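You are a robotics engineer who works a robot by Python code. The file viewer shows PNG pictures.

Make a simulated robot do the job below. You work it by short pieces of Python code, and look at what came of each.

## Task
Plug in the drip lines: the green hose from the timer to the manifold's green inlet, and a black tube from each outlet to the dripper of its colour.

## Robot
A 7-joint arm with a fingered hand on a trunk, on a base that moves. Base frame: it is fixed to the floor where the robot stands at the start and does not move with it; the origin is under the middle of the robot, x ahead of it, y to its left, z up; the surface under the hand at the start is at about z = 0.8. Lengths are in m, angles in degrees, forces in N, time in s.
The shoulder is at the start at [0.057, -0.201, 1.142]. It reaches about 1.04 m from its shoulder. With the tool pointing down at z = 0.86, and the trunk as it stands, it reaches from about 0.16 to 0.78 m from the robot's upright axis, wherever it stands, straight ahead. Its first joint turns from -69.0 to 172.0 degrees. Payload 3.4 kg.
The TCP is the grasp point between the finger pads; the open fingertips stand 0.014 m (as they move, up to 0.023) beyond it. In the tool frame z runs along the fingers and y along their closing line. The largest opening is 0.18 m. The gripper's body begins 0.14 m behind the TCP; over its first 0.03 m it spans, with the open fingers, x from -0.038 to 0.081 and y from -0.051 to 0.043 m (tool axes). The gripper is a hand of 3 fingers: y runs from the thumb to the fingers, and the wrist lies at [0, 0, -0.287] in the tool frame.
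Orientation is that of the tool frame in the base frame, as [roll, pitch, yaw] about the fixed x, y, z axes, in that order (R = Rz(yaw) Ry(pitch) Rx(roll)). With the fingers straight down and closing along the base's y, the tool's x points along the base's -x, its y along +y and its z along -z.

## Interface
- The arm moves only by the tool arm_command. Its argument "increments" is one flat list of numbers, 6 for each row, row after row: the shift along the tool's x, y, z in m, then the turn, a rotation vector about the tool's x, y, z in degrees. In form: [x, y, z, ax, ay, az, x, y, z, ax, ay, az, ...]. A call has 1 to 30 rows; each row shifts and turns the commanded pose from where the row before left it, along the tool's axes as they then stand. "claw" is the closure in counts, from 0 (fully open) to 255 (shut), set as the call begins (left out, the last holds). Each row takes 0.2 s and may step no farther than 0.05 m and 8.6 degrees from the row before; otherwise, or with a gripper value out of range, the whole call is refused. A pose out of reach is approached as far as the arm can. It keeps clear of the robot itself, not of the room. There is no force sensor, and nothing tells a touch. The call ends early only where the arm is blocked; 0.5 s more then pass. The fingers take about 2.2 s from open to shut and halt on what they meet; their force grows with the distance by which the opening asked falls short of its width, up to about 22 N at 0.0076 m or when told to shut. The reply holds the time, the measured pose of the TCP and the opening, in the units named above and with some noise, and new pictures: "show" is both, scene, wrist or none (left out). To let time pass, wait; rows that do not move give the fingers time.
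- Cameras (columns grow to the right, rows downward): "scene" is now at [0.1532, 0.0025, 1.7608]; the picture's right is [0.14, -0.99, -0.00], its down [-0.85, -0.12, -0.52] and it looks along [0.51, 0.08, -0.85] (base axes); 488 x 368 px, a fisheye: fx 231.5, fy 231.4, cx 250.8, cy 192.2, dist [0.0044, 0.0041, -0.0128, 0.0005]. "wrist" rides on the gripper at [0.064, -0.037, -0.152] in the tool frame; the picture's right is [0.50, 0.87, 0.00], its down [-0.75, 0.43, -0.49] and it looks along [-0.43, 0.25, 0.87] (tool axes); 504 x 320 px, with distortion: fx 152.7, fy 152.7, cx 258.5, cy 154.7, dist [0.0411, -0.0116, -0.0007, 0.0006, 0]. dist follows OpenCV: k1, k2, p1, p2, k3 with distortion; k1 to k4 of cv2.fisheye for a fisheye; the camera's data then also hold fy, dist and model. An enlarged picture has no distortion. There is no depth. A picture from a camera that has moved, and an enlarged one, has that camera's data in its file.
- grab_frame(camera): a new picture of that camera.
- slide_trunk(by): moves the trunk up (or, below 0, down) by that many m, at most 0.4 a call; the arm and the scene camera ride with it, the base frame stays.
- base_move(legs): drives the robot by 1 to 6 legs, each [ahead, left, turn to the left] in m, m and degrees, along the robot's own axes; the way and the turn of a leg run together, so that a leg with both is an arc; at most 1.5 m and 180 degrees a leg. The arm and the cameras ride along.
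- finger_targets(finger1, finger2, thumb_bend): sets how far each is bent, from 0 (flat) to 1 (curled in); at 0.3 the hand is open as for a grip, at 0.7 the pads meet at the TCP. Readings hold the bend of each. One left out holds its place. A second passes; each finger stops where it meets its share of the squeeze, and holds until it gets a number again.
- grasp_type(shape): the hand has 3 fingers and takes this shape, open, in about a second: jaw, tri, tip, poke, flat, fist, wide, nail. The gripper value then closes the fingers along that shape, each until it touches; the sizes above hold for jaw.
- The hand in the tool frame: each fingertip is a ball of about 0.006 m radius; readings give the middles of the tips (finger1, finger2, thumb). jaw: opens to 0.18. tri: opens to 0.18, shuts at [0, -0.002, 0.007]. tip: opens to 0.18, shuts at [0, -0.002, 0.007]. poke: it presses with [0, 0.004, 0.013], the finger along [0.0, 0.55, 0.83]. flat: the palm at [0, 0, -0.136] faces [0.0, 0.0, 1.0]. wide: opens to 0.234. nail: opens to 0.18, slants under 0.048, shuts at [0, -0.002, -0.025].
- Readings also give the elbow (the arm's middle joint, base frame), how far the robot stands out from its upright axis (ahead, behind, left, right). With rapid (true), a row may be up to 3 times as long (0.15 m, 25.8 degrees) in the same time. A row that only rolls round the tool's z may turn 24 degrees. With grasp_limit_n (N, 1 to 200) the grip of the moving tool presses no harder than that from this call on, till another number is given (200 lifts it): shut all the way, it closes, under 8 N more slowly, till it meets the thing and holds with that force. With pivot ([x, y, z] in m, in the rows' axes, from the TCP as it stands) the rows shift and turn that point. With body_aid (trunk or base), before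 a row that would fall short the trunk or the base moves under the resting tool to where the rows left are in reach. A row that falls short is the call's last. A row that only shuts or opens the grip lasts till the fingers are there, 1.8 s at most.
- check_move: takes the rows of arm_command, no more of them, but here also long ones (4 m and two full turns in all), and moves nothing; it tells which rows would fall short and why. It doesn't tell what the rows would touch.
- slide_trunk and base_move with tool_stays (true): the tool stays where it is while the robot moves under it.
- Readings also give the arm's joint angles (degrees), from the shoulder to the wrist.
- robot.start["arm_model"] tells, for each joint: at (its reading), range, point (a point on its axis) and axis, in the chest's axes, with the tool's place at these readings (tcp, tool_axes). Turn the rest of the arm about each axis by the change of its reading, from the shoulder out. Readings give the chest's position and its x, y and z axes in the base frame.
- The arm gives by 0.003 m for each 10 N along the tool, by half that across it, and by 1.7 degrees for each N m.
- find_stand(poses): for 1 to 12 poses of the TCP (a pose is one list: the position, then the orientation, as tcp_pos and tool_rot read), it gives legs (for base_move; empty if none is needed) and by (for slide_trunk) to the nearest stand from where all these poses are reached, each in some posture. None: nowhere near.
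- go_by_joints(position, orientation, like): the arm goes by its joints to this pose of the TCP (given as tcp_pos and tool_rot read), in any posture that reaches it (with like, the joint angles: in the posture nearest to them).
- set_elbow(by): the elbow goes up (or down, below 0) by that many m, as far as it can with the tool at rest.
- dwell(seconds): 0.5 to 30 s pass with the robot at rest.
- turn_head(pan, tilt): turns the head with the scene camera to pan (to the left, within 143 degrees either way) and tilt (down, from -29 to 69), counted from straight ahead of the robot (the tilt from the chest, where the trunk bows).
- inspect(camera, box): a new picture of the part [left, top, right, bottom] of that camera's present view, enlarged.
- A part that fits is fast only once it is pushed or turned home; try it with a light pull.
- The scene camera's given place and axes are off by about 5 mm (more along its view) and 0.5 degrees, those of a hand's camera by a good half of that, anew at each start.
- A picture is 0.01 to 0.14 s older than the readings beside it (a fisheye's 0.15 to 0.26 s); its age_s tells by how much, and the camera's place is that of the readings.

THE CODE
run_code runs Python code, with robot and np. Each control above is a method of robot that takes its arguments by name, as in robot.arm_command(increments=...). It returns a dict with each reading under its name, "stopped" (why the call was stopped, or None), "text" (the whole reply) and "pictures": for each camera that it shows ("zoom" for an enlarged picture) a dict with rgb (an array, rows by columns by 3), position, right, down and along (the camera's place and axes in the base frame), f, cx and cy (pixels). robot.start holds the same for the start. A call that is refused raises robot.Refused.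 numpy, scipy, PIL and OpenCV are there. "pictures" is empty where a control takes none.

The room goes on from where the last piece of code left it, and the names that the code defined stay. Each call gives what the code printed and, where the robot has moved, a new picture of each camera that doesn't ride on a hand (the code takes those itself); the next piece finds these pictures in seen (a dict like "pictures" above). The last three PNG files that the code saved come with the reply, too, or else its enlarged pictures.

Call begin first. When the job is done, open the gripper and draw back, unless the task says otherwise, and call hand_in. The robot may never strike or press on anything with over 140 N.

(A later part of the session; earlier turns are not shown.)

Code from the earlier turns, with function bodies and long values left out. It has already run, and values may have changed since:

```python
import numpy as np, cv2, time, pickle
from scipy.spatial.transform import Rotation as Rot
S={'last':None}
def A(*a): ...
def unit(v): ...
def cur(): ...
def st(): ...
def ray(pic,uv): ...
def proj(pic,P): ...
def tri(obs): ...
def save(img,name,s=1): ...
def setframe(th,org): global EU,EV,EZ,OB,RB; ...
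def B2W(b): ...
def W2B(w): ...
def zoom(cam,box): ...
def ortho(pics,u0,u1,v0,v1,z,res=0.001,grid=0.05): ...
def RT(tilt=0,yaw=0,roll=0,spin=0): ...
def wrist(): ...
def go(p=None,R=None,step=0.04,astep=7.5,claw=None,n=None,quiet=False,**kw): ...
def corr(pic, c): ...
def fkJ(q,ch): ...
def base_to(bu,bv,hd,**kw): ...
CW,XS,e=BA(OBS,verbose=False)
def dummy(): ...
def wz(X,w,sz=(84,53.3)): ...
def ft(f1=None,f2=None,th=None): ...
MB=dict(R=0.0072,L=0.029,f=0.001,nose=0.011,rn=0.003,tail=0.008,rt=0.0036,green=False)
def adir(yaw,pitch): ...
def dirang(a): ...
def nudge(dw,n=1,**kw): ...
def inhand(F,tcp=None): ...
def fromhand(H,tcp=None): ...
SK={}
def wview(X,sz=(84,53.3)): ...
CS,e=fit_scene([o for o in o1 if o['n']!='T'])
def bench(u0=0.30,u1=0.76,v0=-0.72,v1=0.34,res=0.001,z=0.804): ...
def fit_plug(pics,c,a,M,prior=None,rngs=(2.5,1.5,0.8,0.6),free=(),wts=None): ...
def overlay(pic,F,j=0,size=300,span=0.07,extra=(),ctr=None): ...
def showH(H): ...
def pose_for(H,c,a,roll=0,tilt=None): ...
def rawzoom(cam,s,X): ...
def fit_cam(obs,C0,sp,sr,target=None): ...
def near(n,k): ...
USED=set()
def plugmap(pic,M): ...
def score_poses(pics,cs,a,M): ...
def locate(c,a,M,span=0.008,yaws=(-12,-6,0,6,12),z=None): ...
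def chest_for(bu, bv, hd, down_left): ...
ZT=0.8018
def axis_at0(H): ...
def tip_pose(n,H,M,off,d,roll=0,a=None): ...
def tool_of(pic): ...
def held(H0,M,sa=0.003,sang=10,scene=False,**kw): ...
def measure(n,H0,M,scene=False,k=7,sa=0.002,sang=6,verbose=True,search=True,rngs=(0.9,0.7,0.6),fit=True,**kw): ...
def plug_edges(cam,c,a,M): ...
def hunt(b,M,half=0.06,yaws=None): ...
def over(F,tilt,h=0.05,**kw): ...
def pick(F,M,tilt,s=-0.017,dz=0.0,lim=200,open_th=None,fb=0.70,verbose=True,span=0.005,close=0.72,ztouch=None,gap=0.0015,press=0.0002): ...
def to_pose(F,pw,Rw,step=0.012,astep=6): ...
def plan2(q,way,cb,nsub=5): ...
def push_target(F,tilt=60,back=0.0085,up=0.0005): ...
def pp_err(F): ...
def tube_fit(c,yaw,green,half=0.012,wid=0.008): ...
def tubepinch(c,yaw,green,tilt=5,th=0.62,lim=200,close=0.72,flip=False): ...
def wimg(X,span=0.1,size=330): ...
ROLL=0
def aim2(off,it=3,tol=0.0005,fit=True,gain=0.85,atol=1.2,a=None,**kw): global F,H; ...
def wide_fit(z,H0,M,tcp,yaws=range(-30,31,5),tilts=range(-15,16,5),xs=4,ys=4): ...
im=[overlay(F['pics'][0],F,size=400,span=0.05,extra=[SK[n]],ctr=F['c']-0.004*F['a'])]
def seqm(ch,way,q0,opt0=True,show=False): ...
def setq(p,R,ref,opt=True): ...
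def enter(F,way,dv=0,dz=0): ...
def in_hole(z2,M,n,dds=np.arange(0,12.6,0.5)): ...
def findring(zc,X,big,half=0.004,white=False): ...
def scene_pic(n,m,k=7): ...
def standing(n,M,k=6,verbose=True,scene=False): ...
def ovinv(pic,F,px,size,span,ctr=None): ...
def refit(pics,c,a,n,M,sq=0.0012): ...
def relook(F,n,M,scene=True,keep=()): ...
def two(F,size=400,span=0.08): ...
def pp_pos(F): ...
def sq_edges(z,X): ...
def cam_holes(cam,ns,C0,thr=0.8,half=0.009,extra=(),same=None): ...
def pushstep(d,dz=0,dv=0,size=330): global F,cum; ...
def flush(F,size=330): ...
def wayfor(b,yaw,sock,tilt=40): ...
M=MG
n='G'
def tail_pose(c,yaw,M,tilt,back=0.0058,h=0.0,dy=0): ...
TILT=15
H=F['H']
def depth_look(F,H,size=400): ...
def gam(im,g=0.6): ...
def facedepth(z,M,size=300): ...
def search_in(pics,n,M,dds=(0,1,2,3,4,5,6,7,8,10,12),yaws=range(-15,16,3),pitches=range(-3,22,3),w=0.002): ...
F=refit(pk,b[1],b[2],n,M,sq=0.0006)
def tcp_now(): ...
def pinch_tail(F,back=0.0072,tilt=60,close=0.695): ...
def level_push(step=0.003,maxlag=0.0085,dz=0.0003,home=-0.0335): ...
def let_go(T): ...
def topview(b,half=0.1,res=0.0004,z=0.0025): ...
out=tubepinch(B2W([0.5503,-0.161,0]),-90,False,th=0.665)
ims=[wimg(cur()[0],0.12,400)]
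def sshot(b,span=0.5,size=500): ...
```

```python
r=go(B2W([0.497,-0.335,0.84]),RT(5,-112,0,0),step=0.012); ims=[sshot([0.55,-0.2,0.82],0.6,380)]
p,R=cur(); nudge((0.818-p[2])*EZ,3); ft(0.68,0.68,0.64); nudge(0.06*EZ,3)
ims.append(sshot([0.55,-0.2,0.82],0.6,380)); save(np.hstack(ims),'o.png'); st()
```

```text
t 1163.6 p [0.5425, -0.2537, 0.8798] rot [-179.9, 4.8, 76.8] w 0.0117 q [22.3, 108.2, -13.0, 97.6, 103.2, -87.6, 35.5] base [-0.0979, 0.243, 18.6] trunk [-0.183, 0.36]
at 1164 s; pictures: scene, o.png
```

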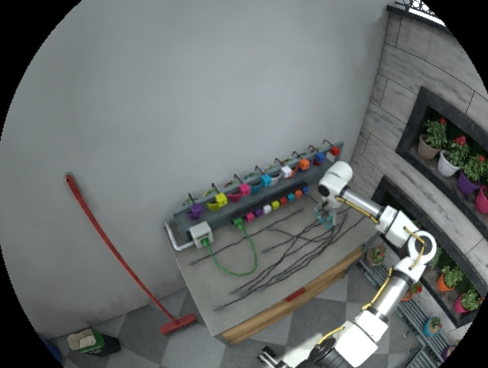

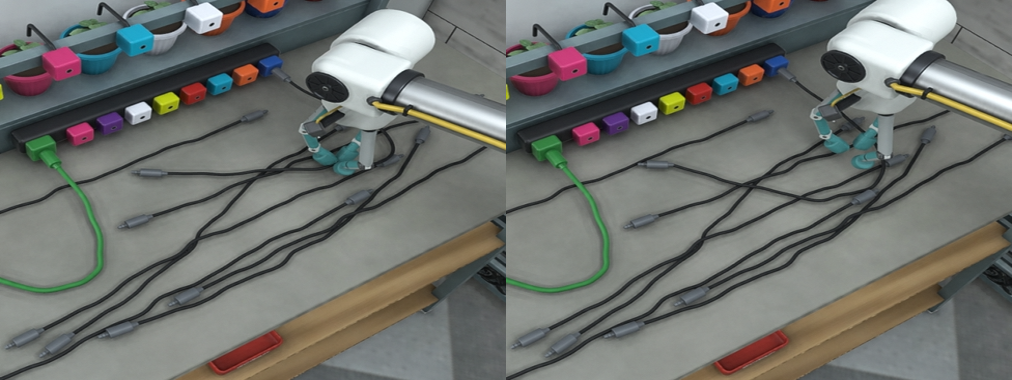

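```python
r=go(B2W([0.53,-0.2,0.93]),RT(10,-20,0,0)); 
F0=hunt((0.615,-0.115),MB,0.05); save(F0['img'],'o.png')
def wayline(b,yaw,sock,tilt=13,roll=0,t2=60):
    s=W2B(SK[sock]); b=A(b[0],b[1],0.816); up=s[2]>0.9
    mid=A(0.54,(b[1]+s[1])/2,0.96 if up else 0.87)
    return [(B2W(b+A(0,0,0.11)),RT(tilt,yaw,0,0)),(B2W(b),RT(tilt,yaw,0,0)),(B2W(mid),RT(tilt+8,yaw/2,0,0)),(B2W(s+A(-0.055,0.01,0.005)),RT(tilt+10,0,roll,0)),(B2W(s+A(-0.025,0.01,0.007)),RT(tilt,0,roll,0)),
            (B2W(s+A(-0.08,0,0.055)),RT(38,0,0,-45)),(B2W(s+A(-0.075,0,0.025)),RT(t2,0,0,-90)),(B2W(s+A(-0.033,0,0.008)),RT(t2,0,0,-90))]
def best_stand(way,us=(-0.17,-0.11,-0.05),vs=None,dls=(0.183,0.28),hds=(10,),q0=(5,110,10,110,100,-70,-60),top=6):
    out=[]
    for bu in us:
        for bv in vs:
            for dl in dls:
                for hd in hds:
                    q=np.array(q0,float); q[6]=np.clip(-60-(dirang(-way[0][1][:,0])[0]),-160,160)
                    m,e,qs=seqm(chest_for(bu,bv,hd,dl),way,q); out.append((m-(100 if e>0.002 else 0),bu,bv,hd,dl,qs))
    out.sort(key=lambda t:-t[0])
    for o in out[:top]: print(round(o[0]),o[1:5],o[5][0].round(),o[5][4].round(),o[5][-1].round())
    return out
t_=time.time(); o=best_stand(wayline(W2B(F0['c']),dirang(F0['a'])[0],'Dblue'),vs=(-0.1,0.0,0.1,0.2),dls=(0.183,0.3,0.4)); print(time.time()-t_)
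```

```text
hunt [ 0.638 -0.119  0.809] 52 1.77
14 (-0.05, 0.0, 10, 0.183) [-34. 131.  54. 107. 114. -69. -84.] [-20. 119.  44.  81. 108. -89. -68.] [   0.   72.   39.  125.   56.  -70. -147.]
11 (-0.11, 0.0, 10, 0.183) [-41. 136.  58.  93. 115. -70. -92.] [-31. 128.  49.  64. 112. -87. -76.] [  -9.   85.   37.  115.   57.  -56. -140.]
8 (-0.11, 0.1, 10, 0.183) [ -36.  128.   51.   92.  117.  -72. -102.] [-37. 132.  47.  40. 116. -89. -95.] [   4.   79.   33.  103.   66.  -59. -161.]
5 (-0.05, -0.1, 10, 0.183) [-41. 140.  62. 105. 112. -68. -75.] [-24. 122.  51.  91. 108. -88. -55.] [ -14.   84.   41.  133.   49.  -66. -124.]
4 (-0.17, 0.0, 10, 0.183) [ -48.  142.   62.   77.  116.  -74. -100.] [-47. 143.  57.  29. 114. -91. -91.] [ -20.   97.   38.  105.   60.  -44. -136.]
3 (-0.05, 0.1, 10, 0.3) [ -50.  131.   40.   97.  114.  -55. -100.] [-42. 126.  30.  61. 121. -71. -88.] [   1.   60.   27.  107.   52.  -60. -167.]
7.495691537857056
at 1167 s; pictures: scene, o.png
```

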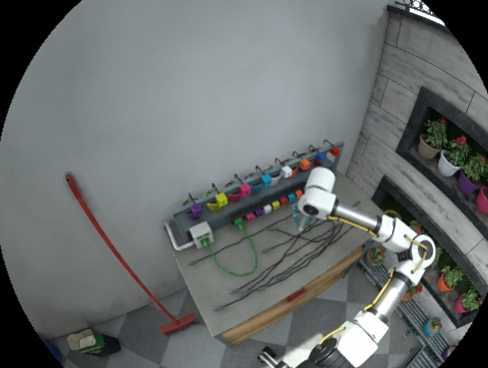

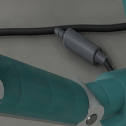

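```python
src='''
def take(F0,M_,tilt=13,s=-0.017,close=0.74,h=0.04,**kw):
    global M,TILT,ROLL,F,H,im
    M=M_; TILT=tilt; ROLL=0; S['hole']=None; S['sz']=0.0003
    r=over(F0,tilt,h=h); 
    if not r['ok']: print('over failed'); im=[wimg(cur()[0],0.2,300)]; return False
    F1=hunt(W2B(F0['c']-0.014*F0['a'])[:2],M,0.03,yaws=np.round(dirang(F0['a'])[0])+np.arange(-24,25,6))
    Fp=pick(F1,M,tilt,s=s,close=close,**kw); im=[overlay(S['Fpick']['pic'],S['Fpick'],size=300,span=0.07)]
    if Fp is None: return False
    t=np.radians(tilt); a_=A(-np.cos(t),0,np.sin(t)); H=(A(0,-0.0085,S['z0'])-s*a_,a_)
    c,a=fromhand(H); p,R=pose_for(H,c+0.025*EZ,adir(dirang(a)[0],6)); go(p,R,step=0.01)
    F=held(H,M,ys=2); H=F['H']; showH(H); T=np.array(S['last']['fingertips']); w=(T[0,1]+T[1,1])/2-T[2,1]
    print(F['n'],'sc %.2f'%F['sc'],'width %.1f'%(w*1000),S['last']['fingertips']); im.append(overlay(F['pics'][0],F,size=300,span=0.06))
    return F['sc']>0.7 and F['n'][0]>=14 and 0.0195<w<0.028
def carry(n_,way=(),pitch=8,roll=0,u=-0.022):
    global n,F,H,ROLL,AA
    n=n_; ROLL=roll; AA=adir(0,pitch)
    for b,yw,pt,rl in way:
        p,R=pose_for(H,B2W(b),adir(yw,pt),roll=rl); r=go(p,R,step=0.025,astep=8.5)
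        if not r['ok']: print('carry short'); return False
    p,R=tip_pose(n,H,M,A(u,0,0),np.zeros(3),roll=ROLL,a=AA); r=go(p,R,step=0.02,astep=8.5); T=np.array(S['last']['fingertips']); w=(T[0,1]+T[1,1])/2-T[2,1]
    print(r['ok'],S['last']['time'],'width %.1f'%(w*1000),S['last']['fingertips'],S['last']['joint angles'])
    F=measure(n,H,M,xs=2,ys=1.5,yaws=(-9,-6,-3,0,3,6,9),tilts=(-9,-6,-3,0,3,6)); H=F['H']
    im.append(overlay(F['pics'][0],F,size=300,span=0.06,extra=[SK[n]],ctr=F['c']-0.004*F['a']))
    return r['ok'] and F['sc']>0.6 and F['n'][0]>=14 and F['rms']<1.2 and 0.0195<w
def close_in(pitch=4):
    global F,H,AA
    AA=adir(0,pitch); aim2([-0.009,0,0.0],it=1,a=AA,rngs=(0.8,0.6))
    aim2([-0.0022,0,0.0],it=3,fit=False,a=AA)
    F2=measure(n,H,M,search=False,rngs=(0.7,0.6)); im.append(overlay(F2['pics'][0],F2,size=300,span=0.045,extra=[SK[n]],ctr=F['c']-0.004*F['a']))
    good=F2['n'][0]>=14 and np.linalg.norm(F2['tip']-F['tip'])<0.0022
    if good: F=F2; H=F['H']
    return good and np.hypot(F['tip'][1],F['tip'][2])<0.002
'''
open('lib21.py','w').write(src); exec(src)
base_to(-0.05,0.0,10)
print(setq(B2W([0.57,-0.16,0.93]),RT(13,52,0,0),[-20,125,40,110,112,-69,-84]))
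ft(0.67,0.67,0.6)
ok=take(F0,MB); print(ok); save(np.hstack(im),'o.png'); st()
```

```text
base [-0.0463 -0.0054 10.13  ]
setq [-23. 122.  47. 121. 113. -70. -81.] e 0.000 m 23 zmin 0.93 umax 0.58 0.53
t 1174.2 p [0.5879, -0.0701, 0.9301] rot [179.9, 12.8, -119.1] w 0.0117 q [-21.0, 123.4, 45.0, 121.0, 114.4, -68.7, -81.0] base [-0.0451, -0.0121, 19.0] trunk [-0.181, 0.362]
True
hunt [ 0.639 -0.12   0.809] 52 1.62
pick err mm: s 0.0 y 0.3 z -0.4 [57]
[[0.0053, 0.0041, 0.0077], [-0.0063, 0.004, 0.0086], [-0.0005, -0.0173, 0.0089]] 1182.4 z0 8.5 cam 7.5
H [-16.1  -7.4  13.4] yaw 0.9 tilt 17.2
[23] sc 0.99 width 20.7 [[0.0071, 0.0009, 0.0082], [-0.0052, 0.0019, 0.0084], [0.0003, -0.0193, 0.0086]]
True
t 1183.5 p [0.6292, -0.0339, 0.8383] rot [179.8, 18.8, -114.0] w 0.0066 q [-33.4, 124.7, 43.3, 118.6, 105.4, -53.3, -85.8] base [-0.045, -0.012, 19.0] trunk [-0.181, 0.362]
at 1183 s; pictures: scene, o.png
```

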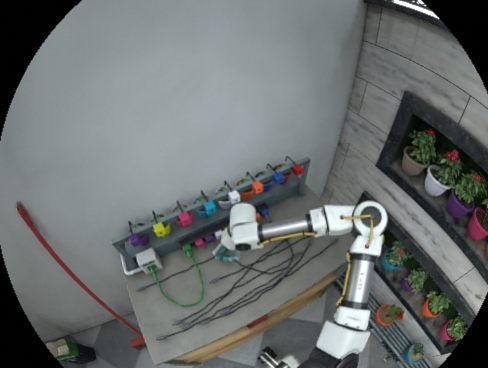

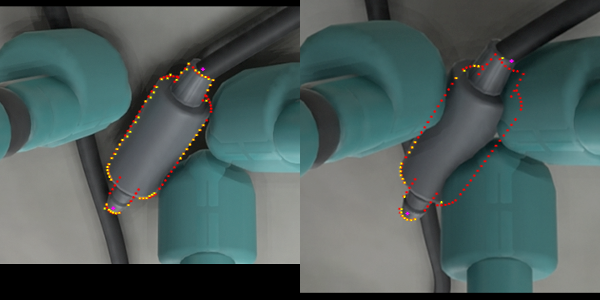

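```python
im=[]
ok=carry('Dblue',way=[([0.60,-0.27,0.93],25,14,0)],pitch=10); print(ok)
im.append(sshot([0.58,-0.42,0.93],0.55,300))
save(np.hstack(im),'o.png'); st()
```

```text
True 1188.1 width 20.7 [[0.0071, 0.0009, 0.0082], [-0.0052, 0.0019, 0.0084], [0.0003, -0.0193, 0.0086]] [-6.2, 102.0, 42.5, 106.3, 92.5, -86.0, -55.6]
holes 6 True shift [-0.6 -0.4 -0.7] tip-hole [-22.1   3.7   1.5] ang [ 3.1 12.2] n [30] rms 0.67 sc 0.92 H [-15.4  -7.9  12.4] yaw 4.0 tilt 14.8
True
t 1188.1 p [0.7085, -0.3323, 1.0371] rot [179.6, 27.1, -172.3] w 0.0068 q [-6.2, 102.0, 42.5, 106.3, 92.5, -86.0, -55.6] base [-0.0451, -0.012, 19.0] trunk [-0.181, 0.362]
at 1188 s; pictures: scene, o.png
```

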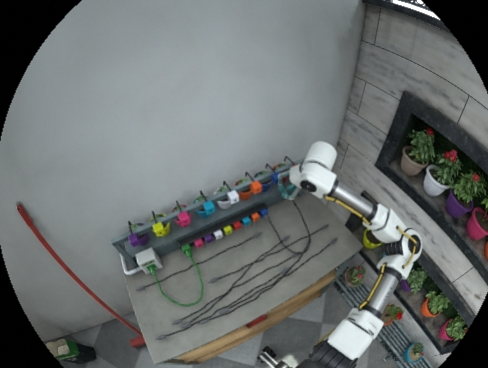

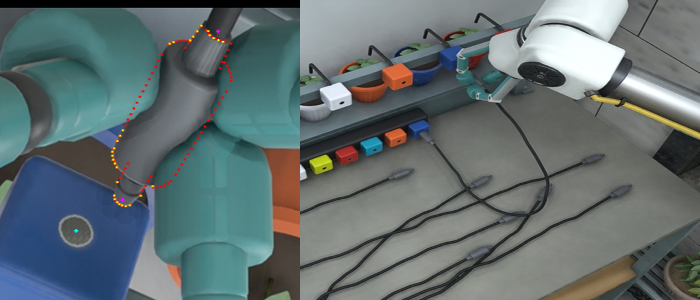

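```python
im=[]; ok=close_in(4); print(ok,S['last']['fingertips']); save(np.hstack(im),'o.png',1.5)
```

```text
holes 6 True shift [ 0.4 -1.  -0.6] tip-hole [-10.6  -0.1   0.6] ang [0.  4.4] n [31] rms 0.53 sc 0.00 H [-15.3  -7.9  12.4] yaw 4.1 tilt 14.6
holes 6 True shift [ 1.  -0.7 -0.5] tip-hole [-2.4  0.3  0.2] ang [-0.   4.4] n [0] rms 0.00 sc 0.00 H [-15.3  -7.9  12.4] yaw 4.1 tilt 14.6
holes 6 True shift [ 1.  -0.7 -0.5] tip-hole [-3.   0.4  0.7] ang [0.7 5.3] n [27] rms 0.66 sc 0.00 H [-14.9  -8.   12. ] yaw 4.8 tilt 13.6
True [[0.0071, 0.0009, 0.0082], [-0.0049, 0.0008, 0.0076], [0.0005, -0.0195, 0.0093]]
at 1190 s; pictures: scene, o.png
```

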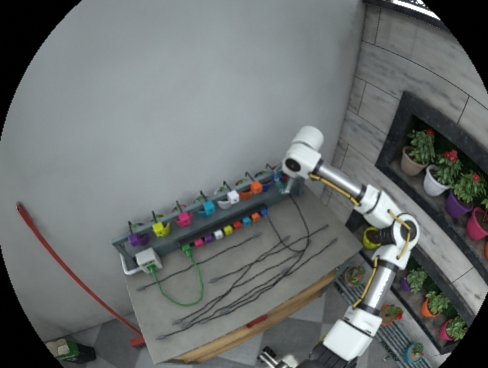

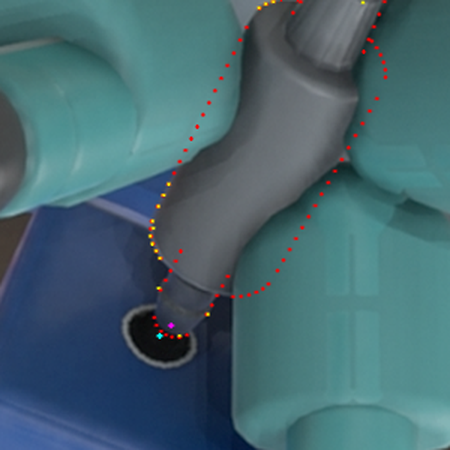

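```python
pg,Rg=enter(F,[(-0.0005,0,2.5),(0.0015,0,0.5),(0.008,0,0),(0.014,0,0)])
print(S['last']['time'],S['last']['fingertips'])
G=depth_look(F,H,350); print('lag',(RB.T@(pg-G['tcp'][0])*1000).round(1)); save(np.hstack([G['img'],facedepth(G['pics'][0],M,350)]),'o.png')
```

```text
1191.2 [[0.0115, -0.0025, 0.0082], [0.0004, -0.0001, 0.0063], [0.0005, -0.0195, 0.0093]]
rigid tip [10.3 -0.8  0.7] fit tip [ 2.8 -0.8 -0.1] [ 0.3 -0.2] [8] rms 1.14 sc 0.68 in hand [ 0.  -9.5  9.3]
lag [ 3.6  0.7 -1. ]
at 1191 s; pictures: scene, o.png
```

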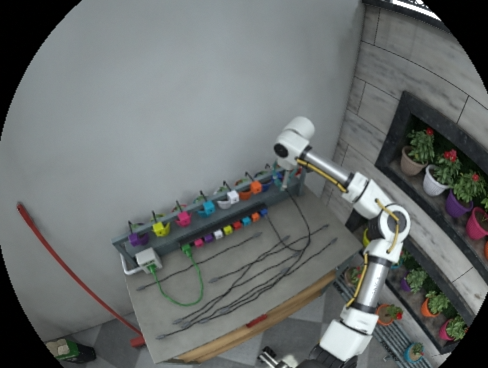

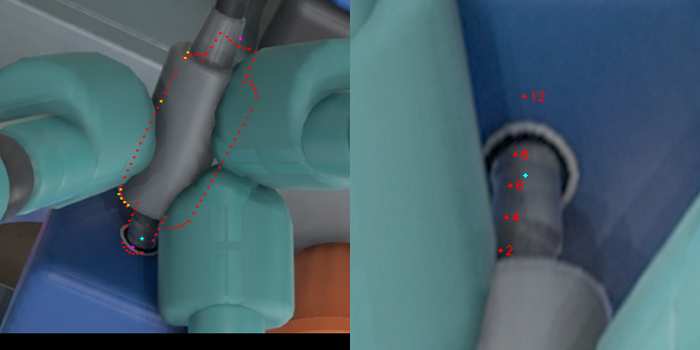

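```python
pk=relook(None,n,M); b=search_in(pk[:1],n,M,dds=(1,1.5,2,2.5,3,4),yaws=range(-6,16,2),pitches=range(-12,13,3),w=0.0); print(b[0],dirang(b[2]))
def refit1(pics,c,a,sq=0.0003):
    def pr(c,a):
        q=c-a*((c-SK[n])@EU)/(a@EU)-SK[n]; y,p=dirang(a); return [q@EV/sq,q[2]/sq,y/15,p/15]
    F=fit_plug(pics,c,a,dict(M,skip=(3,)),rngs=(1.0,0.7,0.6),prior=pr); F['tcp']=tool_of(pics[0]); F['tip']=RB.T@(F['c']+M['nose']*F['a']-SK[n]); F['H']=inhand(F,F['tcp'])
    print('refit',F['n'],'rms %.2f'%F['rms'],'tip',(F['tip']*1000).round(1),np.round(dirang(F['a']),1),'sd',F['sd'][3:].round(1),'in hand',(axis_at0(F['H'])*1000).round(1),end=' '); showH(F['H']); return F
G=refit1(pk[:1],b[1],b[2]); print(S['last']['time'])
save(np.hstack([overlay(pk[0],G,size=500,span=0.06,extra=[SK[n]]),overlay(pk[1],G,None,size=500,span=0.09)]),'o.png')
```

```text
0.7078320570290089 (np.float64(7.999999999999997), np.float64(9.0))
refit [15] rms 0.69 tip [4.4 1.4 1.6] [ 9.4 19.3] sd [0.5 1.5] in hand [  0.  -10.3  15. ] H [-9.3 -8.1 13.9] yaw 13.6 tilt -6.8
1191.2
at 1191 s; pictures: o.png
```

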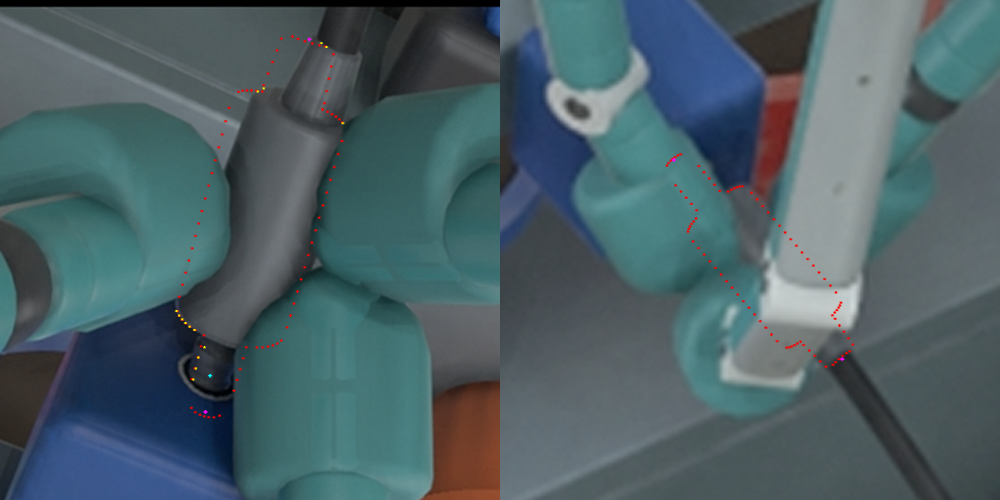

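```python
uv=ovinv(pk[0],G,(339,48),500,0.06); o_,d_=ray(pk[0],uv)
for L_ in (0.0445,0.0455,0.0465):
    bq=d_@(o_-SK[n]); cq=(o_-SK[n])@(o_-SK[n])-L_**2; t=-bq-np.sqrt(bq*bq-cq); X=o_+t*d_; print(L_,(RB.T@(X-SK[n])*1000).round(1),np.round(dirang(unit(SK[n]-X)),1))
X,e=tri([(pk[0],uv),(pk[1],ovinv(pk[1],G,(838-500,357),500,0.09))]); print((RB.T@(X-SK[n])*1000).round(1),e,np.round(dirang(unit(SK[n]-X)),1))
tcp=tool_of(pk[0])
for t in S['last']['fingertips']: print((RB.T@(tcp[0]+tcp[1]@np.array(t)-SK[n])*1000).round(1))
dummy()
```

```text
0.0445 [-43.7  -3.2  -7.6] [4.2 9.8]
0.0455 [-45.1  -3.5  -4.9] [4.5 6.1]
0.0465 [-46.3  -3.8  -2.5] [4.7 3.1]
[-42.4  -2.9  -9.9] [np.float64(0.0001814495895903182), np.float64(0.00018144958959049527)] [ 3.9 13.2]
[-27.5   7.   -1.5]
[-16.9   8.5   2.8]
[-18.1 -10.9  -0. ]
at 1191 s; pictures: d.png
```

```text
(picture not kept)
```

```python
nudge(-0.0025*EU); ft(0.67,0.67,0.58); ims=[wimg(SK[n]-0.015*EU,0.08,300)]
nudge(-0.010*EU+0.025*EZ,2); ims.append(wimg(SK[n]-0.015*EU,0.08,300)); ims.append(sshot([0.58,-0.42,0.93],0.55,300))
save(np.hstack(ims),'o.png'); st()
```

```text
t 1195.2 p [0.7338, -0.33, 1.0673] rot [-179.9, 13.7, -175.9] w 0.0289 q [-16.4, 121.2, 43.7, 81.8, 109.0, -91.0, -62.4] base [-0.0462, -0.0091, 18.7] trunk [-0.181, 0.362]
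at 1195 s; pictures: scene, o.png
```

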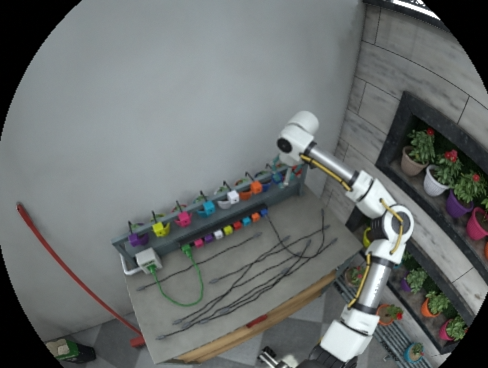

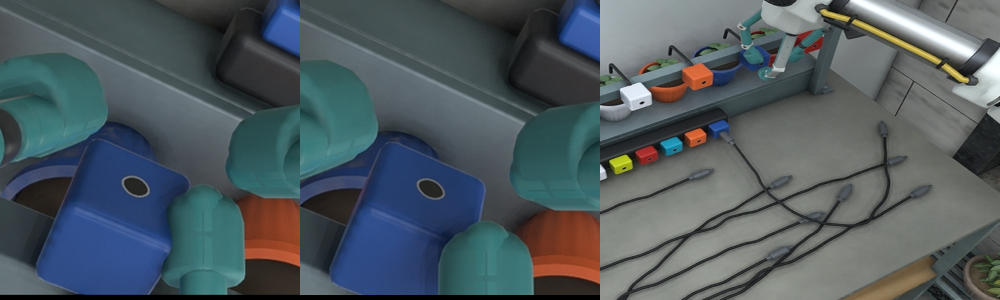

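```python
r=go(B2W([0.58,-0.44,1.06]),RT(25,0,0,-20)); r=go(B2W([0.50,-0.25,1.0]),RT(30,0,0,-60)); print(r['ok']); st()
img=bench(0.3,0.76,-0.74,-0.2,0.0007); save(img,'o.png')
```

```text
OFF by 0.0172 m 3.2 deg time: 1198.9 | tcp_pos: [0.5413, -0.1825, 1.0078] | tool_rot: [-155.0, 15.4, -110.8] | width: 0.0289 | shape: fingers | bend: [0.67, 0.67, 0.57] | fingertips: [[0.0111, 0.0078, 0.0063], [-0.0125, 0.0068, 0.0082],
False
t 1198.9 p [0.5413, -0.1825, 1.0078] rot [-155.0, 15.4, -110.8] w 0.0289 q [7.1, 99.6, 37.3, 144.2, 94.2, -89.5, -78.7] base [-0.0462, -0.0093, 18.7] trunk [-0.181, 0.362]
at 1199 s; pictures: scene, o.png
```

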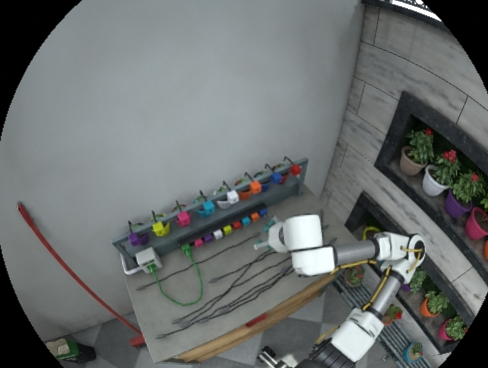

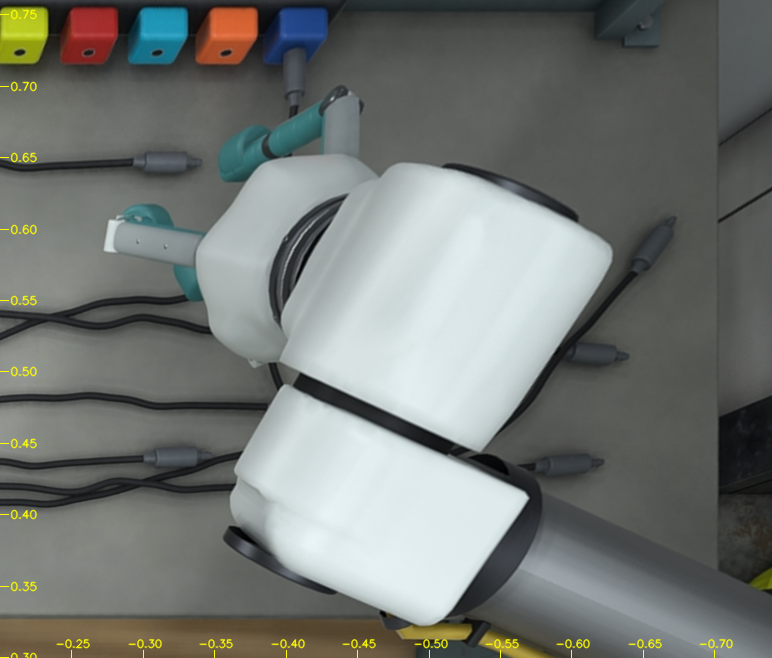

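```python
sA=corr(robot.grab_frame(camera='scene')['pictures']['scene'],CS); save(sA['rgb'],'sA.png',2)
def waytail(b,yaw,sock,tilt=45):
    s=W2B(SK[sock]); b=A(b[0],b[1],0.816); up=s[2]>0.9
    mid=A(0.54,(b[1]+s[1])/2,0.96 if up else 0.87)
    return [(B2W(b+A(0,0,0.11)),RT(tilt,yaw,0,-90)),(B2W(b),RT(tilt,yaw,0,-90)),(B2W(mid),RT(tilt+8,yaw/2,0,-90)),(B2W(s+A(-0.075,0,0.003)),RT(tilt+8,0,0,-90)),(B2W(s+A(-0.035,0,0.009)),RT(tilt,0,0,-90)),(B2W(s+A(-0.08,0,0.06)),RT(tilt,0,0,-90))]
def best_stand(way,us=(-0.17,-0.11,-0.05),vs=None,dls=(0.183,0.28),hds=(10,),q0s=((5,110,10,110,60,-60,-80),),top=6):
    out=[]
    for bu in us:
        for bv in vs:
            for dl in dls:
                for hd in hds:
                    for q in q0s:
                        ch=chest_for(bu,bv,hd,dl); m,e,qs=seqm(ch,way,np.array(q,float)); ev=min(W2B(fkJ(x,ch)[3][3])[1] for x in qs); out.append((m-(100 if e>0.002 else 0),bu,bv,hd,dl,qs,ev))
    out.sort(key=lambda t:-t[0])
    for o in out[:top]: print(round(o[0]),o[1:5],'elbow v %.2f'%o[6],o[5][0].round(),o[5][1].round(),o[5][4].round())
    return out
o=best_stand(waytail((0.575,-0.645),-36,'Dblue'),us=(-0.17,-0.11,-0.05,0.0),vs=(-0.2,-0.1,0.0),dls=(0.1,0.183,0.28),top=8)
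```

```text
17 (-0.17, 0.0, 10, 0.1) elbow v -0.55 [  50.  104.  -25.  103.   65.  -65. -119.] [  51.  104.  -42.  106.   54.  -53. -107.] [  17.  121.   12.   94.  103.  -51. -154.]
17 (-0.11, 0.0, 10, 0.183) elbow v -0.56 [  49.  106.  -46.  109.   56.  -56. -108.] [ 47. 102. -59. 107.  41. -47. -95.] [  12.  125.   -7.  106.   98.  -34. -145.]
16 (-0.17, -0.1, 10, 0.183) elbow v -0.65 [  2. 103.   3. 110.  53. -65. -98.] [-15. 102.   3. 109.  41. -56. -85.] [ -10.  123.   21.  103.   85.  -44. -130.]
15 (-0.11, -0.1, 10, 0.28) elbow v -0.66 [ 24.  86. -31. 112.  37. -70. -98.] [ 18.  79. -36. 105.  25. -62. -92.] [ -20.  124.    7.  110.   66.  -31. -110.]
14 (-0.11, 0.0, 10, 0.1) elbow v -0.55 [  71.  111.  -46.  112.   66.  -64. -118.] [  70.  111.  -62.  115.   52.  -52. -105.] [  33.  110.    8.  105.   94.  -63. -149.]
11 (-0.17, -0.1, 10, 0.1) elbow v -0.65 [  38.  105.  -12.  115.   62.  -72. -105.] [ 41. 101. -30. 117.  49. -64. -96.] [  13.  127.   16.  104.   98.  -49. -137.]
11 (-0.17, 0.0, 10, 0.28) elbow v -0.56 [-31. 109.   5.  90.  52. -39. -93.] [-55. 111.  13.  83.  37. -30. -74.] [ -29.  125.   12.   90.   92.  -25. -141.]
10 (-0.17, -0.1, 10, 0.28) elbow v -0.66 [-34. 113.   9. 101.  47. -48. -80.] [-55. 115.  14.  95.  34. -41. -64.] [ -29.  137.    5.   98.   77.  -19. -112.]
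at 1199 s; pictures: sA.png
```

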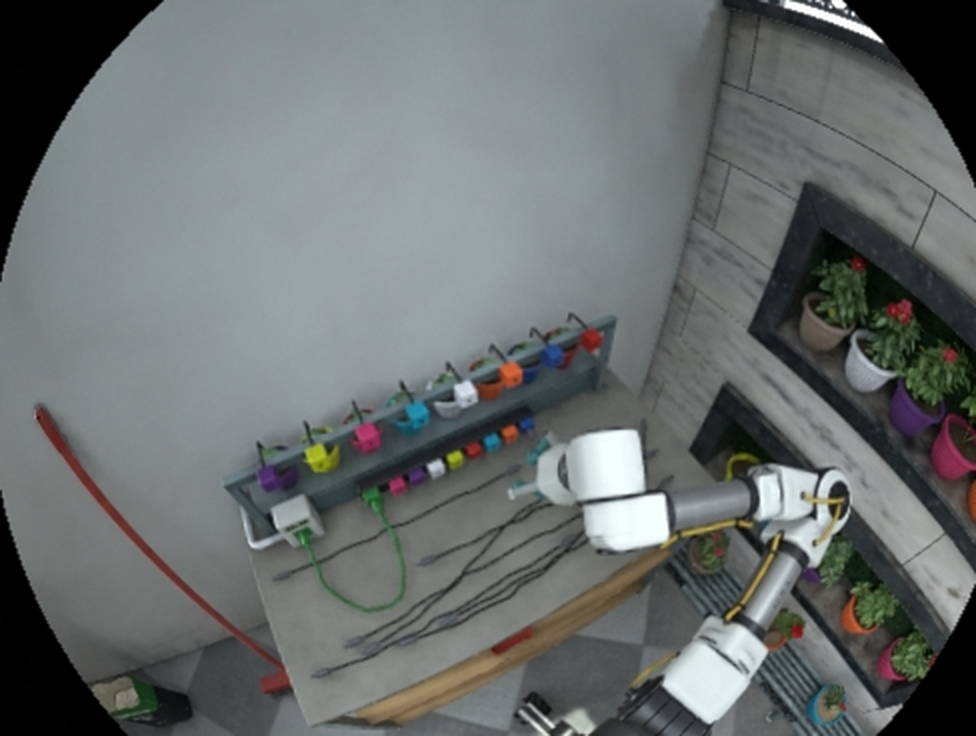

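```python
src='''
PC=A(0,0.0046,0.0072)
def tailpick(F0,tilt=45,back=0.0062,op=0.672,close=0.698,hc=0.0062,verbose=True):
    global M,TILT,ROLL,F,H,im
    M=MB; TILT=tilt; ROLL=0; S['hole']=None; im=[]
    ft(op-0.03,op-0.03,0.56); ft(op,op,None)
    def pose(c,yaw,h):
        R=RT(tilt,yaw,0,-90); X=c-(M['L']+back)*adir(yaw,0); X[2]=ZT+hc+h; return X-R@PC,R
    c=F0['c'].copy(); yaw=dirang(F0['a'])[0]
    p,R=pose(c,yaw,0.04); r=go(p,R,step=0.03)
    if not r['ok']: return False
    F1=hunt(W2B(c-0.014*adir(yaw,0))[:2],M,0.03,yaws=np.round(yaw)+np.arange(-24,25,6)); F=locate(F1['c'],F1['a'],M,span=0.004,yaws=(-6,-3,0,3,6)); im=[overlay(F['pic'],F,size=300,span=0.07)]
    if F['n'][0]<24 or F['sc']<0.9: print('plug not found well',F['sc'],F['n']); return False
    c=F['c'].copy(); yaw=dirang(F['a'])[0]; a=adir(yaw,0); lf=np.cross(EZ,a); p,R=pose(c,yaw,0.010); to_pose(dict(tcp=tool_of(F['pic'])),p,R,step=0.015)
    def look(h):
        G=locate(c,a,M,span=0.003,yaws=(-3,0,3)); tcp=tool_of(G['pic']); Tm=np.array(S['last']['fingertips']); e=G['c']-(M['L']+back)*G['a']-(tcp[0]+tcp[1]@PC)
        G['tcp']=tcp; return G,e@a,e@lf,(tcp[0][2]+cur()[0][2])/2-pose(c,yaw,h)[0][2]
    for j in range(3):
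        G,es,ey,ez=look(0.010)
        if abs(es)<0.0009 and abs(ey)<0.0009: break
        nudge(0.85*(es*a+ey*lf)-0.7*ez*EZ); ez=cur()[0][2]-p[2]
    nudge(-(0.010+ez)*EZ,2); G,es,ey,ez=look(0)
    if verbose: print('tailpick err mm: s %.1f y %.1f z %.1f'%(es*1000,ey*1000,ez*1000),G['n'],'plug z %.1f'%((G['c'][2]-ZT)*1000),S['last']['fingertips'][:2])
    if ez>0.0007: nudge(-min(ez,0.002)*EZ); G,es,ey,ez=look(0); print('   now s %.1f y %.1f z %.1f'%(es*1000,ey*1000,ez*1000),S['last']['fingertips'][:2])
    F=G; F['H']=inhand(F,F['tcp']); H=F['H']; im=[overlay(F['pic'],F,size=300,span=0.07)]
    if abs(es)>0.002 or abs(ey)>0.002 or ez>0.002: print('not at the place'); return False
    ft(close,close,None); print(S['last']['fingertips'][:2],S['last']['bend']); im.append(wimg(c-0.01*a,0.07,300)); return True
'''
open('lib22.py','w').write(src); exec(src)
base_to(-0.11,0.0,10)
print(setq(B2W([0.52,-0.58,0.93]),RT(45,-36,0,-90),[49,106,-46,109,56,-56,-108]))
F0=hunt((0.59,-0.657),MB,0.04)
ok=tailpick(F0); print(ok)
if ok:
    nudge(0.02*EZ,3); print(S['last']['fingertips'][:2]); im.append(wimg(fromhand(H)[0]-0.01*F['a'],0.07,300))
save(np.hstack(im),'o.png'); st()
```

```text
base [-0.1093 -0.0016  9.83  ]
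setq [ 60. 111. -55. 126.  52. -63. -99.] e 0.000 m 18 zmin 0.93 umax 0.54 0.37
t 1204.8 p [0.6051, -0.4931, 0.9307] rot [-135.1, 0.3, -117.2] w 0.0289 q [56.4, 111.9, -52.7, 126.6, 52.2, -62.2, -97.3] base [-0.1079, -0.0184, 18.8] trunk [-0.183, 0.359]
True
hunt [ 0.595 -0.663  0.809] -36 1.89
hunt [ 0.598 -0.665  0.809] -36 0.9
tailpick err mm: s -0.1 y -0.6 z 0.1 [53] plug z 5.9 [[0.0102, 0.0059, 0.0068], [-0.0111, 0.0061, 0.0075]]
[[0.0025, 0.0072, 0.0059], [-0.0139, 0.0067, 0.0061]] [0.7, 0.66, 0.56]
True
[[0.0021, 0.0084, 0.0053], [-0.0144, 0.0076, 0.0058]]
t 1211.9 p [0.6578, -0.5501, 0.8359] rot [-135.1, 0.1, -115.7] w 0.031 q [52.2, 104.9, -61.1, 111.4, 43.6, -48.2, -98.1] base [-0.1079, -0.0184, 18.8] trunk [-0.183, 0.359]
at 1212 s; pictures: scene, o.png
```

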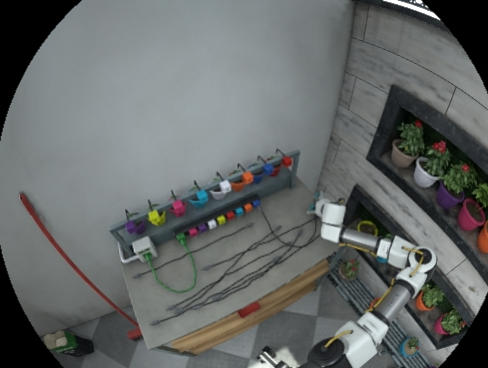

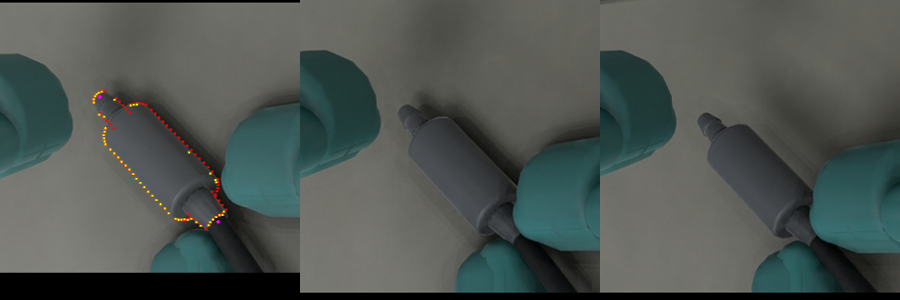

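```python
src='''
def pivot():
    T=np.array(S['last']['fingertips']); return (T[0]+T[1])/2
def tail_fit(z,H0,search=True,yaws=(-9,-6,-3,0,3,6,9),pitches=(-12,-8,-4,0,4,8,12),rngs=(1.0,0.7,0.6),sp=0.0006,off=None):
    tcp=tool_of(z); X=tcp[0]+tcp[1]@(pivot()+(S.get('poff',np.zeros(3)) if off is None else off)); c,a=fromhand(H0,tcp); y0,p0=dirang(a); sc=0
    if search:
        G=np.array([(b,l,u) for b in (4,5,6,7,8) for l in (-1.5,-0.75,0,0.75,1.5) for u in (0,)])/1000; best=(-99,)
        for dy in yaws:
            for dp in pitches:
                aa=adir(y0+dy,p0+dp); lf=unit(np.cross(EZ,aa)); C=X+(M['L']+G[:,:1])*aa+G[:,1:2]*lf
                s_=score_poses([z],C,aa,M)-0.004*((dy/3)**2+(dp/4)**2+(G[:,1]/0.001)**2); j=int(np.argmax(s_))
                if s_[j]>best[0]: best=(s_[j],C[j],aa)
        sc,c,a=best
    def pr(c,a):
        e=c-X; lf=unit(np.cross(EZ,a)); return [(e@a-M['L']-0.006)/0.002,e@lf/0.0012,e@np.cross(a,lf)/sp]
    F=fit_plug([z],c,a,M,rngs=rngs,prior=pr); F['tcp']=tcp; F['H']=inhand(F,tcp); F['sc']=sc; e=F['c']-X; lf=unit(np.cross(EZ,F['a']))
    F['e']=A(e@F['a']-M['L'],e@lf,e@np.cross(F['a'],lf)); at=F['H'][1]; F['inh']=(np.degrees(np.arcsin(-at[0])),np.degrees(np.arctan2(at[2],-at[1]))); return F
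def tail_look(H0,n_=None,verbose=True,fit=True,**kw):
    c,a=fromhand(H0); m=c-0.008*a
    if n_ is None: z=wview(m); ow=[]
    else:
        ns=[n_]+[q for q in near(n_,18) if q not in USED and q!=n_][:6]
        w=robot.grab_frame(camera='wrist')['pictures']['wrist']; zw=rawzoom('wrist',corr(w,CW),m)
        ow=cam_holes('wrist',ns,CW,0.86,extra=[zw],same=zw); cw,ew=fit_cam(ow,CW,0.0012,0.12,n_) if ow else (CW,None); z=corr(zw,cw)
    if fit: F=tail_fit(z,H0,**kw)
    else:
        tcp=tool_of(z); c,a=fromhand(H0,tcp); F=dict(c=c,a=a,M=M,pics=[z],n=[0],rms=0,sc=0,tcp=tcp,H=H0,e=np.zeros(3),inh=(0,0))
    F['ow']=ow; s=''
    if n_: F['tip']=RB.T@(F['c']+M['nose']*F['a']-SK[n_]); s='holes %d %s tip %s'%(len(ow),n_ in [q['n'] for q in ow],(F['tip']*1000).round(1))
    if verbose: print(S['last']['time'],s,'ang',np.round(dirang(F['a']),1),'inhand',np.round(F['inh'],1),'e',(F['e']*1000).round(1),F['n'],'rms %.2f sc %.2f'%(F['rms'],F['sc']),'piv',(pivot()*1000).round(1))
    return F
def pose_t(H,c,a,roll=0):
    y,pt=dirang(a); R0=RT(TILT+pt,y,roll,-90); a0=R0@H[1]; w=np.cross(a0,a); s=np.linalg.norm(w)
    R=Rot.from_rotvec(w/max(s,1e-9)*np.arctan2(s,a0@a)).as_matrix()@R0
    return c-R@H[0],R
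'''
open('lib23.py','w').write(src); exec(src)
F=tail_look(H); H=F['H']; im=[overlay(F['pics'][0],F,size=330,span=0.07)]
p,R=pose_t(H,B2W([0.61,-0.56,0.93]),adir(-20,10)); r=go(p,R,step=0.02); print(r['ok'])
F=tail_look(H); H=F['H']; im+=[overlay(F['pics'][0],F,size=330,span=0.07)]
save(np.hstack(im),'o.png'); st()
```

```text
1211.9  ang [-34.1  -1.3] inhand [ 0.4 46.3] e [ 8.1 -1.8 -0.2] [45] rms 0.67 sc 1.59 piv [-6.2  8.   5.5]
True
1213.8  ang [-17.    9.6] inhand [ 3.2 46.7] e [ 8.7 -1.2  0.4] [37] rms 0.64 sc 1.22 piv [-6.2  8.8  6. ]
t 1213.8 p [0.654, -0.4559, 0.9326] rot [-123.7, 0.3, -101.4] w 0.031 q [57.3, 111.2, -62.3, 124.2, 31.5, -42.7, -95.1] base [-0.108, -0.0184, 18.8] trunk [-0.183, 0.359]
at 1214 s; pictures: scene, o.png
```

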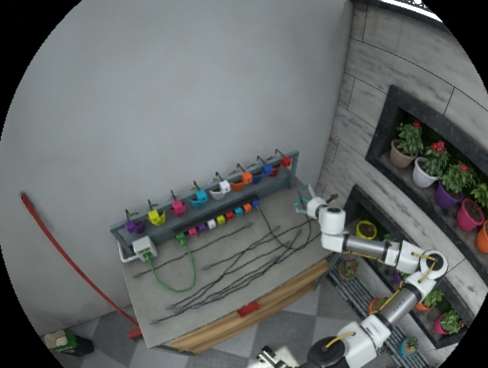

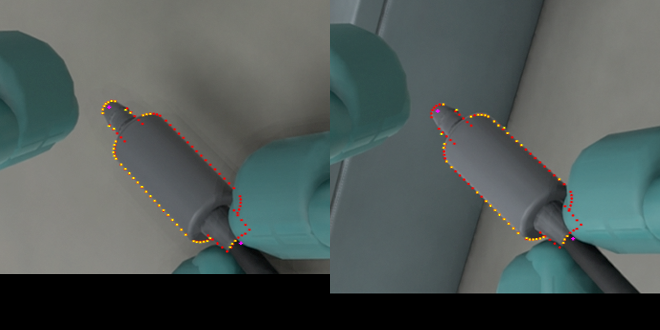

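```python
n='Dblue'; AA=adir(0,8)
p,R=pose_t(H,SK[n]+RB@A(-0.024,0,0)-M['nose']*AA,AA); r=go(p,R,step=0.02); print(r['ok'])
F=tail_look(H,n); H=F['H']; im=[overlay(F['pics'][0],F,size=400,span=0.07,extra=[SK[n]])]
zs=scene_pic(n,F['c']-0.01*F['a']); im.append(overlay(zs,F,None,size=400,span=0.08,extra=[SK[n]])); print(zs['nh'])
save(np.hstack(im),'o.png'); st()
```

```text
True
1216.1 holes 5 True tip [-25.2  -2.2   1.7] ang [-1.3  8.2] inhand [ 1.9 46.3] e [ 8.6 -1.4  0.6] [42] rms 0.45 sc 1.14 piv [-6.2  8.8  6. ]
6
t 1216.1 p [0.6909, -0.353, 1.0389] rot [-125.5, 0.3, -84.4] w 0.031 q [49.5, 103.2, -29.8, 120.9, 63.6, -50.3, -128.8] base [-0.1078, -0.0184, 18.7] trunk [-0.183, 0.359]
at 1216 s; pictures: scene, o.png
```

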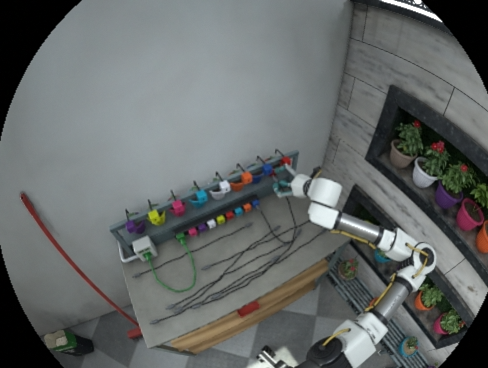

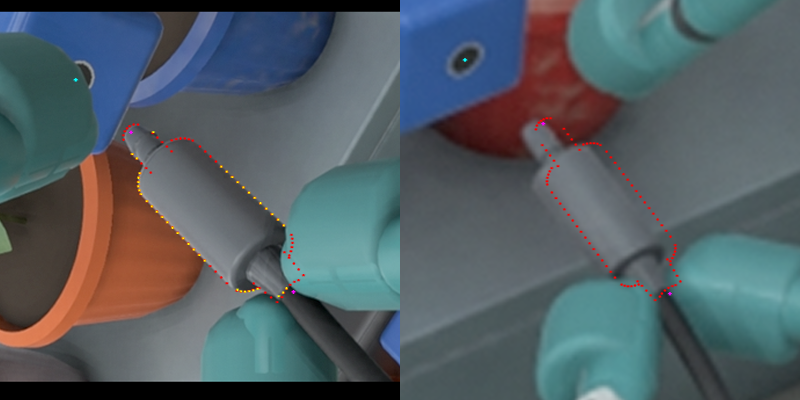

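```python
src='''
def edge_score(z,cs,as_,M):
    if 'gx' not in z:
        g=cv2.GaussianBlur(z['rgb'].astype(np.float32),(0,0),1.5); g=np.dstack([g.mean(2),2.0*(g[...,2]-g[...,1]),1.2*(g[...,0]-g[...,1])])
        z['gx']=cv2.Sobel(g,-1,1,0,ksize=3)/8; z['gy']=cv2.Sobel(g,-1,0,1,ksize=3)/8; plugmap(z,M)
    out=[]; Hh,W=z['gx'].shape[:2]; pm=z['pm%d'%M['green']]
    for c,a in zip(cs,as_):
        P,N,K=plug_edges(z['position'],c,a,M); uv=proj(z,P); nn=proj(z,P+N*0.001)-uv; sc=np.linalg.norm(nn,axis=1)[:,None]; nn/=sc
        def at(im,q): return im[q[:,1].round().astype(int).clip(0,Hh-1),q[:,0].round().astype(int).clip(0,W-1)]
        m=np.linalg.norm(at(z['gx'],uv)*nn[:,:1]+at(z['gy'],uv)*nn[:,1:],axis=1); ins=at(pm,uv-nn*sc*1.0)>0
        out.append((np.sqrt(np.minimum(m,9))*ins).mean())
    return np.array(out)
def two_view(F,zs,span=0.005,verbose=True):
    zw=F['pics'][0]; o=zw['position']; Xf=F['c']; Xr=F['c']-M['L']*F['a']; df=unit(Xf-o); dr=unit(Xr-o); cs=[];as_=[];ts=[]
    for tr in np.arange(-span,span+1e-9,0.0005):
        for dt in np.arange(-0.003,0.0031,0.0005):
            f_=Xf+(tr+dt)*df; r_=Xr+tr*dr; a=unit(f_-r_); cs.append((f_+r_)/2+a*M['L']/2); as_.append(a); ts.append((tr,dt))
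    ts=np.array(ts); sc=edge_score(zs,cs,as_,M)-0.01*((ts[:,0]/0.003)**2+(ts[:,1]/0.002)**2); j=int(np.argmax(sc))
    G=fit_plug([zw,zs],cs[j],as_[j],M,rngs=(0.7,0.5,0.5)); G['tcp']=F['tcp']; G['H']=inhand(G,G['tcp']); G['tip']=RB.T@(G['c']+M['nose']*G['a']-SK[n]); G['sc']=sc[j]; G['ow']=F['ow']
    X=G['tcp'][0]+G['tcp'][1]@pivot(); e=G['c']-X; lf=unit(np.cross(EZ,G['a'])); G['e']=A(e@G['a']-M['L'],e@lf,e@np.cross(G['a'],lf))
    if verbose: print('two views: t',(ts[j]*1000).round(1),'sc %.2f'%sc[j],G['n'],'rms %.2f'%G['rms'],'tip',(G['tip']*1000).round(1),np.round(dirang(G['a']),1),'e',(G['e']*1000).round(1),'sd',G['sd'].round(2))
    return G
'''
open('lib24.py','w').write(src); exec(src)
G=two_view(F,zs)
save(np.hstack([overlay(G['pics'][j],G,j,size=450,span=0.07,extra=[SK[n]]) for j in (0,1)]),'o.png')
```

```text
two views: t [-0.  3.] sc 2.00 [34, 18] rms 0.54 tip [-23.1  -0.8  -0.6] [0.2 6.1] e [10.4 -1.2 -0.2] sd [0.13 0.07 0.1  0.32 0.71]
at 1216 s; pictures: o.png
```

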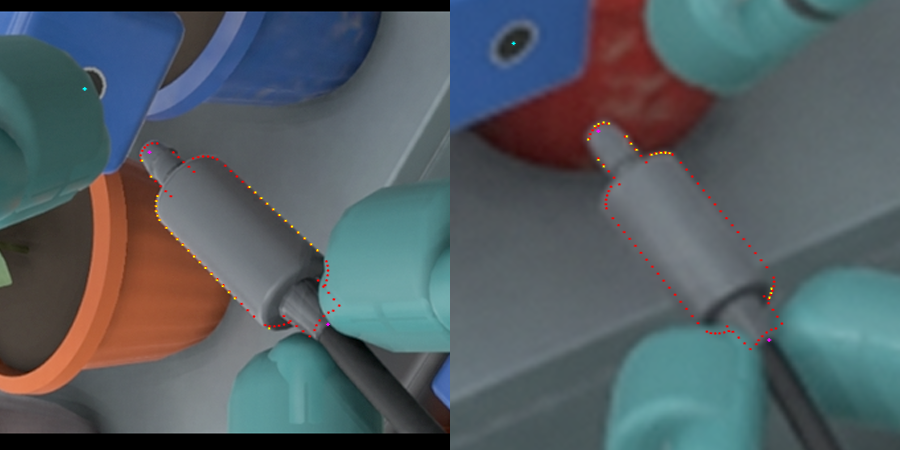

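```python
src='''
def aim_t(off,a,it=3,tol=0.0005):
    global F
    off=np.array(off,float)
    for i in range(it):
        p,R=pose_t(H,SK[n]+RB@off-M['nose']*a,a,roll=ROLL); da=np.degrees(np.arccos(min(1,F['a']@a))); e=off-F['tip']
        if np.hypot(e[1],e[2])<tol and abs(e[0])<0.0012 and da<1.2: break
        if da>1.2: to_pose(F,p,R,0.012,4)
        else: nudge(RB@(e*(0.85 if np.linalg.norm(e)<0.004 else 1)),max(1,int(np.ceil(np.linalg.norm(e)/0.012))))
        F=tail_look(H,n,fit=False,verbose=False); print('  aim',(F['tip']*1000).round(1),np.round(dirang(F['a']),1),len(F['ow']),n in [q['n'] for q in F['ow']])
def refit2(size=400):
    # both views, from the rigid guess
    F0_=tail_look(H,n,fit=False,verbose=False); zw=F0_['pics'][0]; zs=scene_pic(n,F0_['c']-0.008*F0_['a']); c0,a0=F0_['c'],F0_['a']; r0=c0-M['L']*a0
    def pr(c,a): return np.concatenate([(c-M['L']*a-r0)/0.001,(c-c0)/0.002])
    F1=fit_plug([zw],c0,a0,M,rngs=(1.0,0.7,0.6),prior=pr); F1['tcp']=F0_['tcp']; F1['ow']=F0_['ow']
    G=two_view(F1,zs,span=0.002); G['img']=np.hstack([overlay(G['pics'][j],G,j,size=size,span=0.06,extra=[SK[n]],ctr=G['c']-0.006*G['a']) for j in (0,1)]); return G
'''
open('lib25.py','w').write(src); exec(src)
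F=G; H=G['H']; AA=adir(0,2); aim_t([-0.004,0,0],AA)
G=refit2(); save(G['img'],'o.png'); print(S['last']['fingertips'])
```

```text
aim [-3.8  1.1 -0. ] [0. 2.] 5 True
  aim [-3.6  0.1 -1. ] [-0.1  1.9] 5 True
  aim [-4.6 -0.3  0.5] [-0.1  1.9] 5 True
two views: t [1. 3.] sc 2.14 [45, 22] rms 0.79 tip [-4.4  0.5  0.4] [-0.7  4.3] e [10.5  0.1 -2.3] sd [0.08 0.05 0.08 0.2  0.31]
[[0.0021, 0.0084, 0.0053], [-0.0144, 0.0092, 0.0068], [-0.0006, -0.038, 0.0077]]
at 1218 s; pictures: scene, o.png
```

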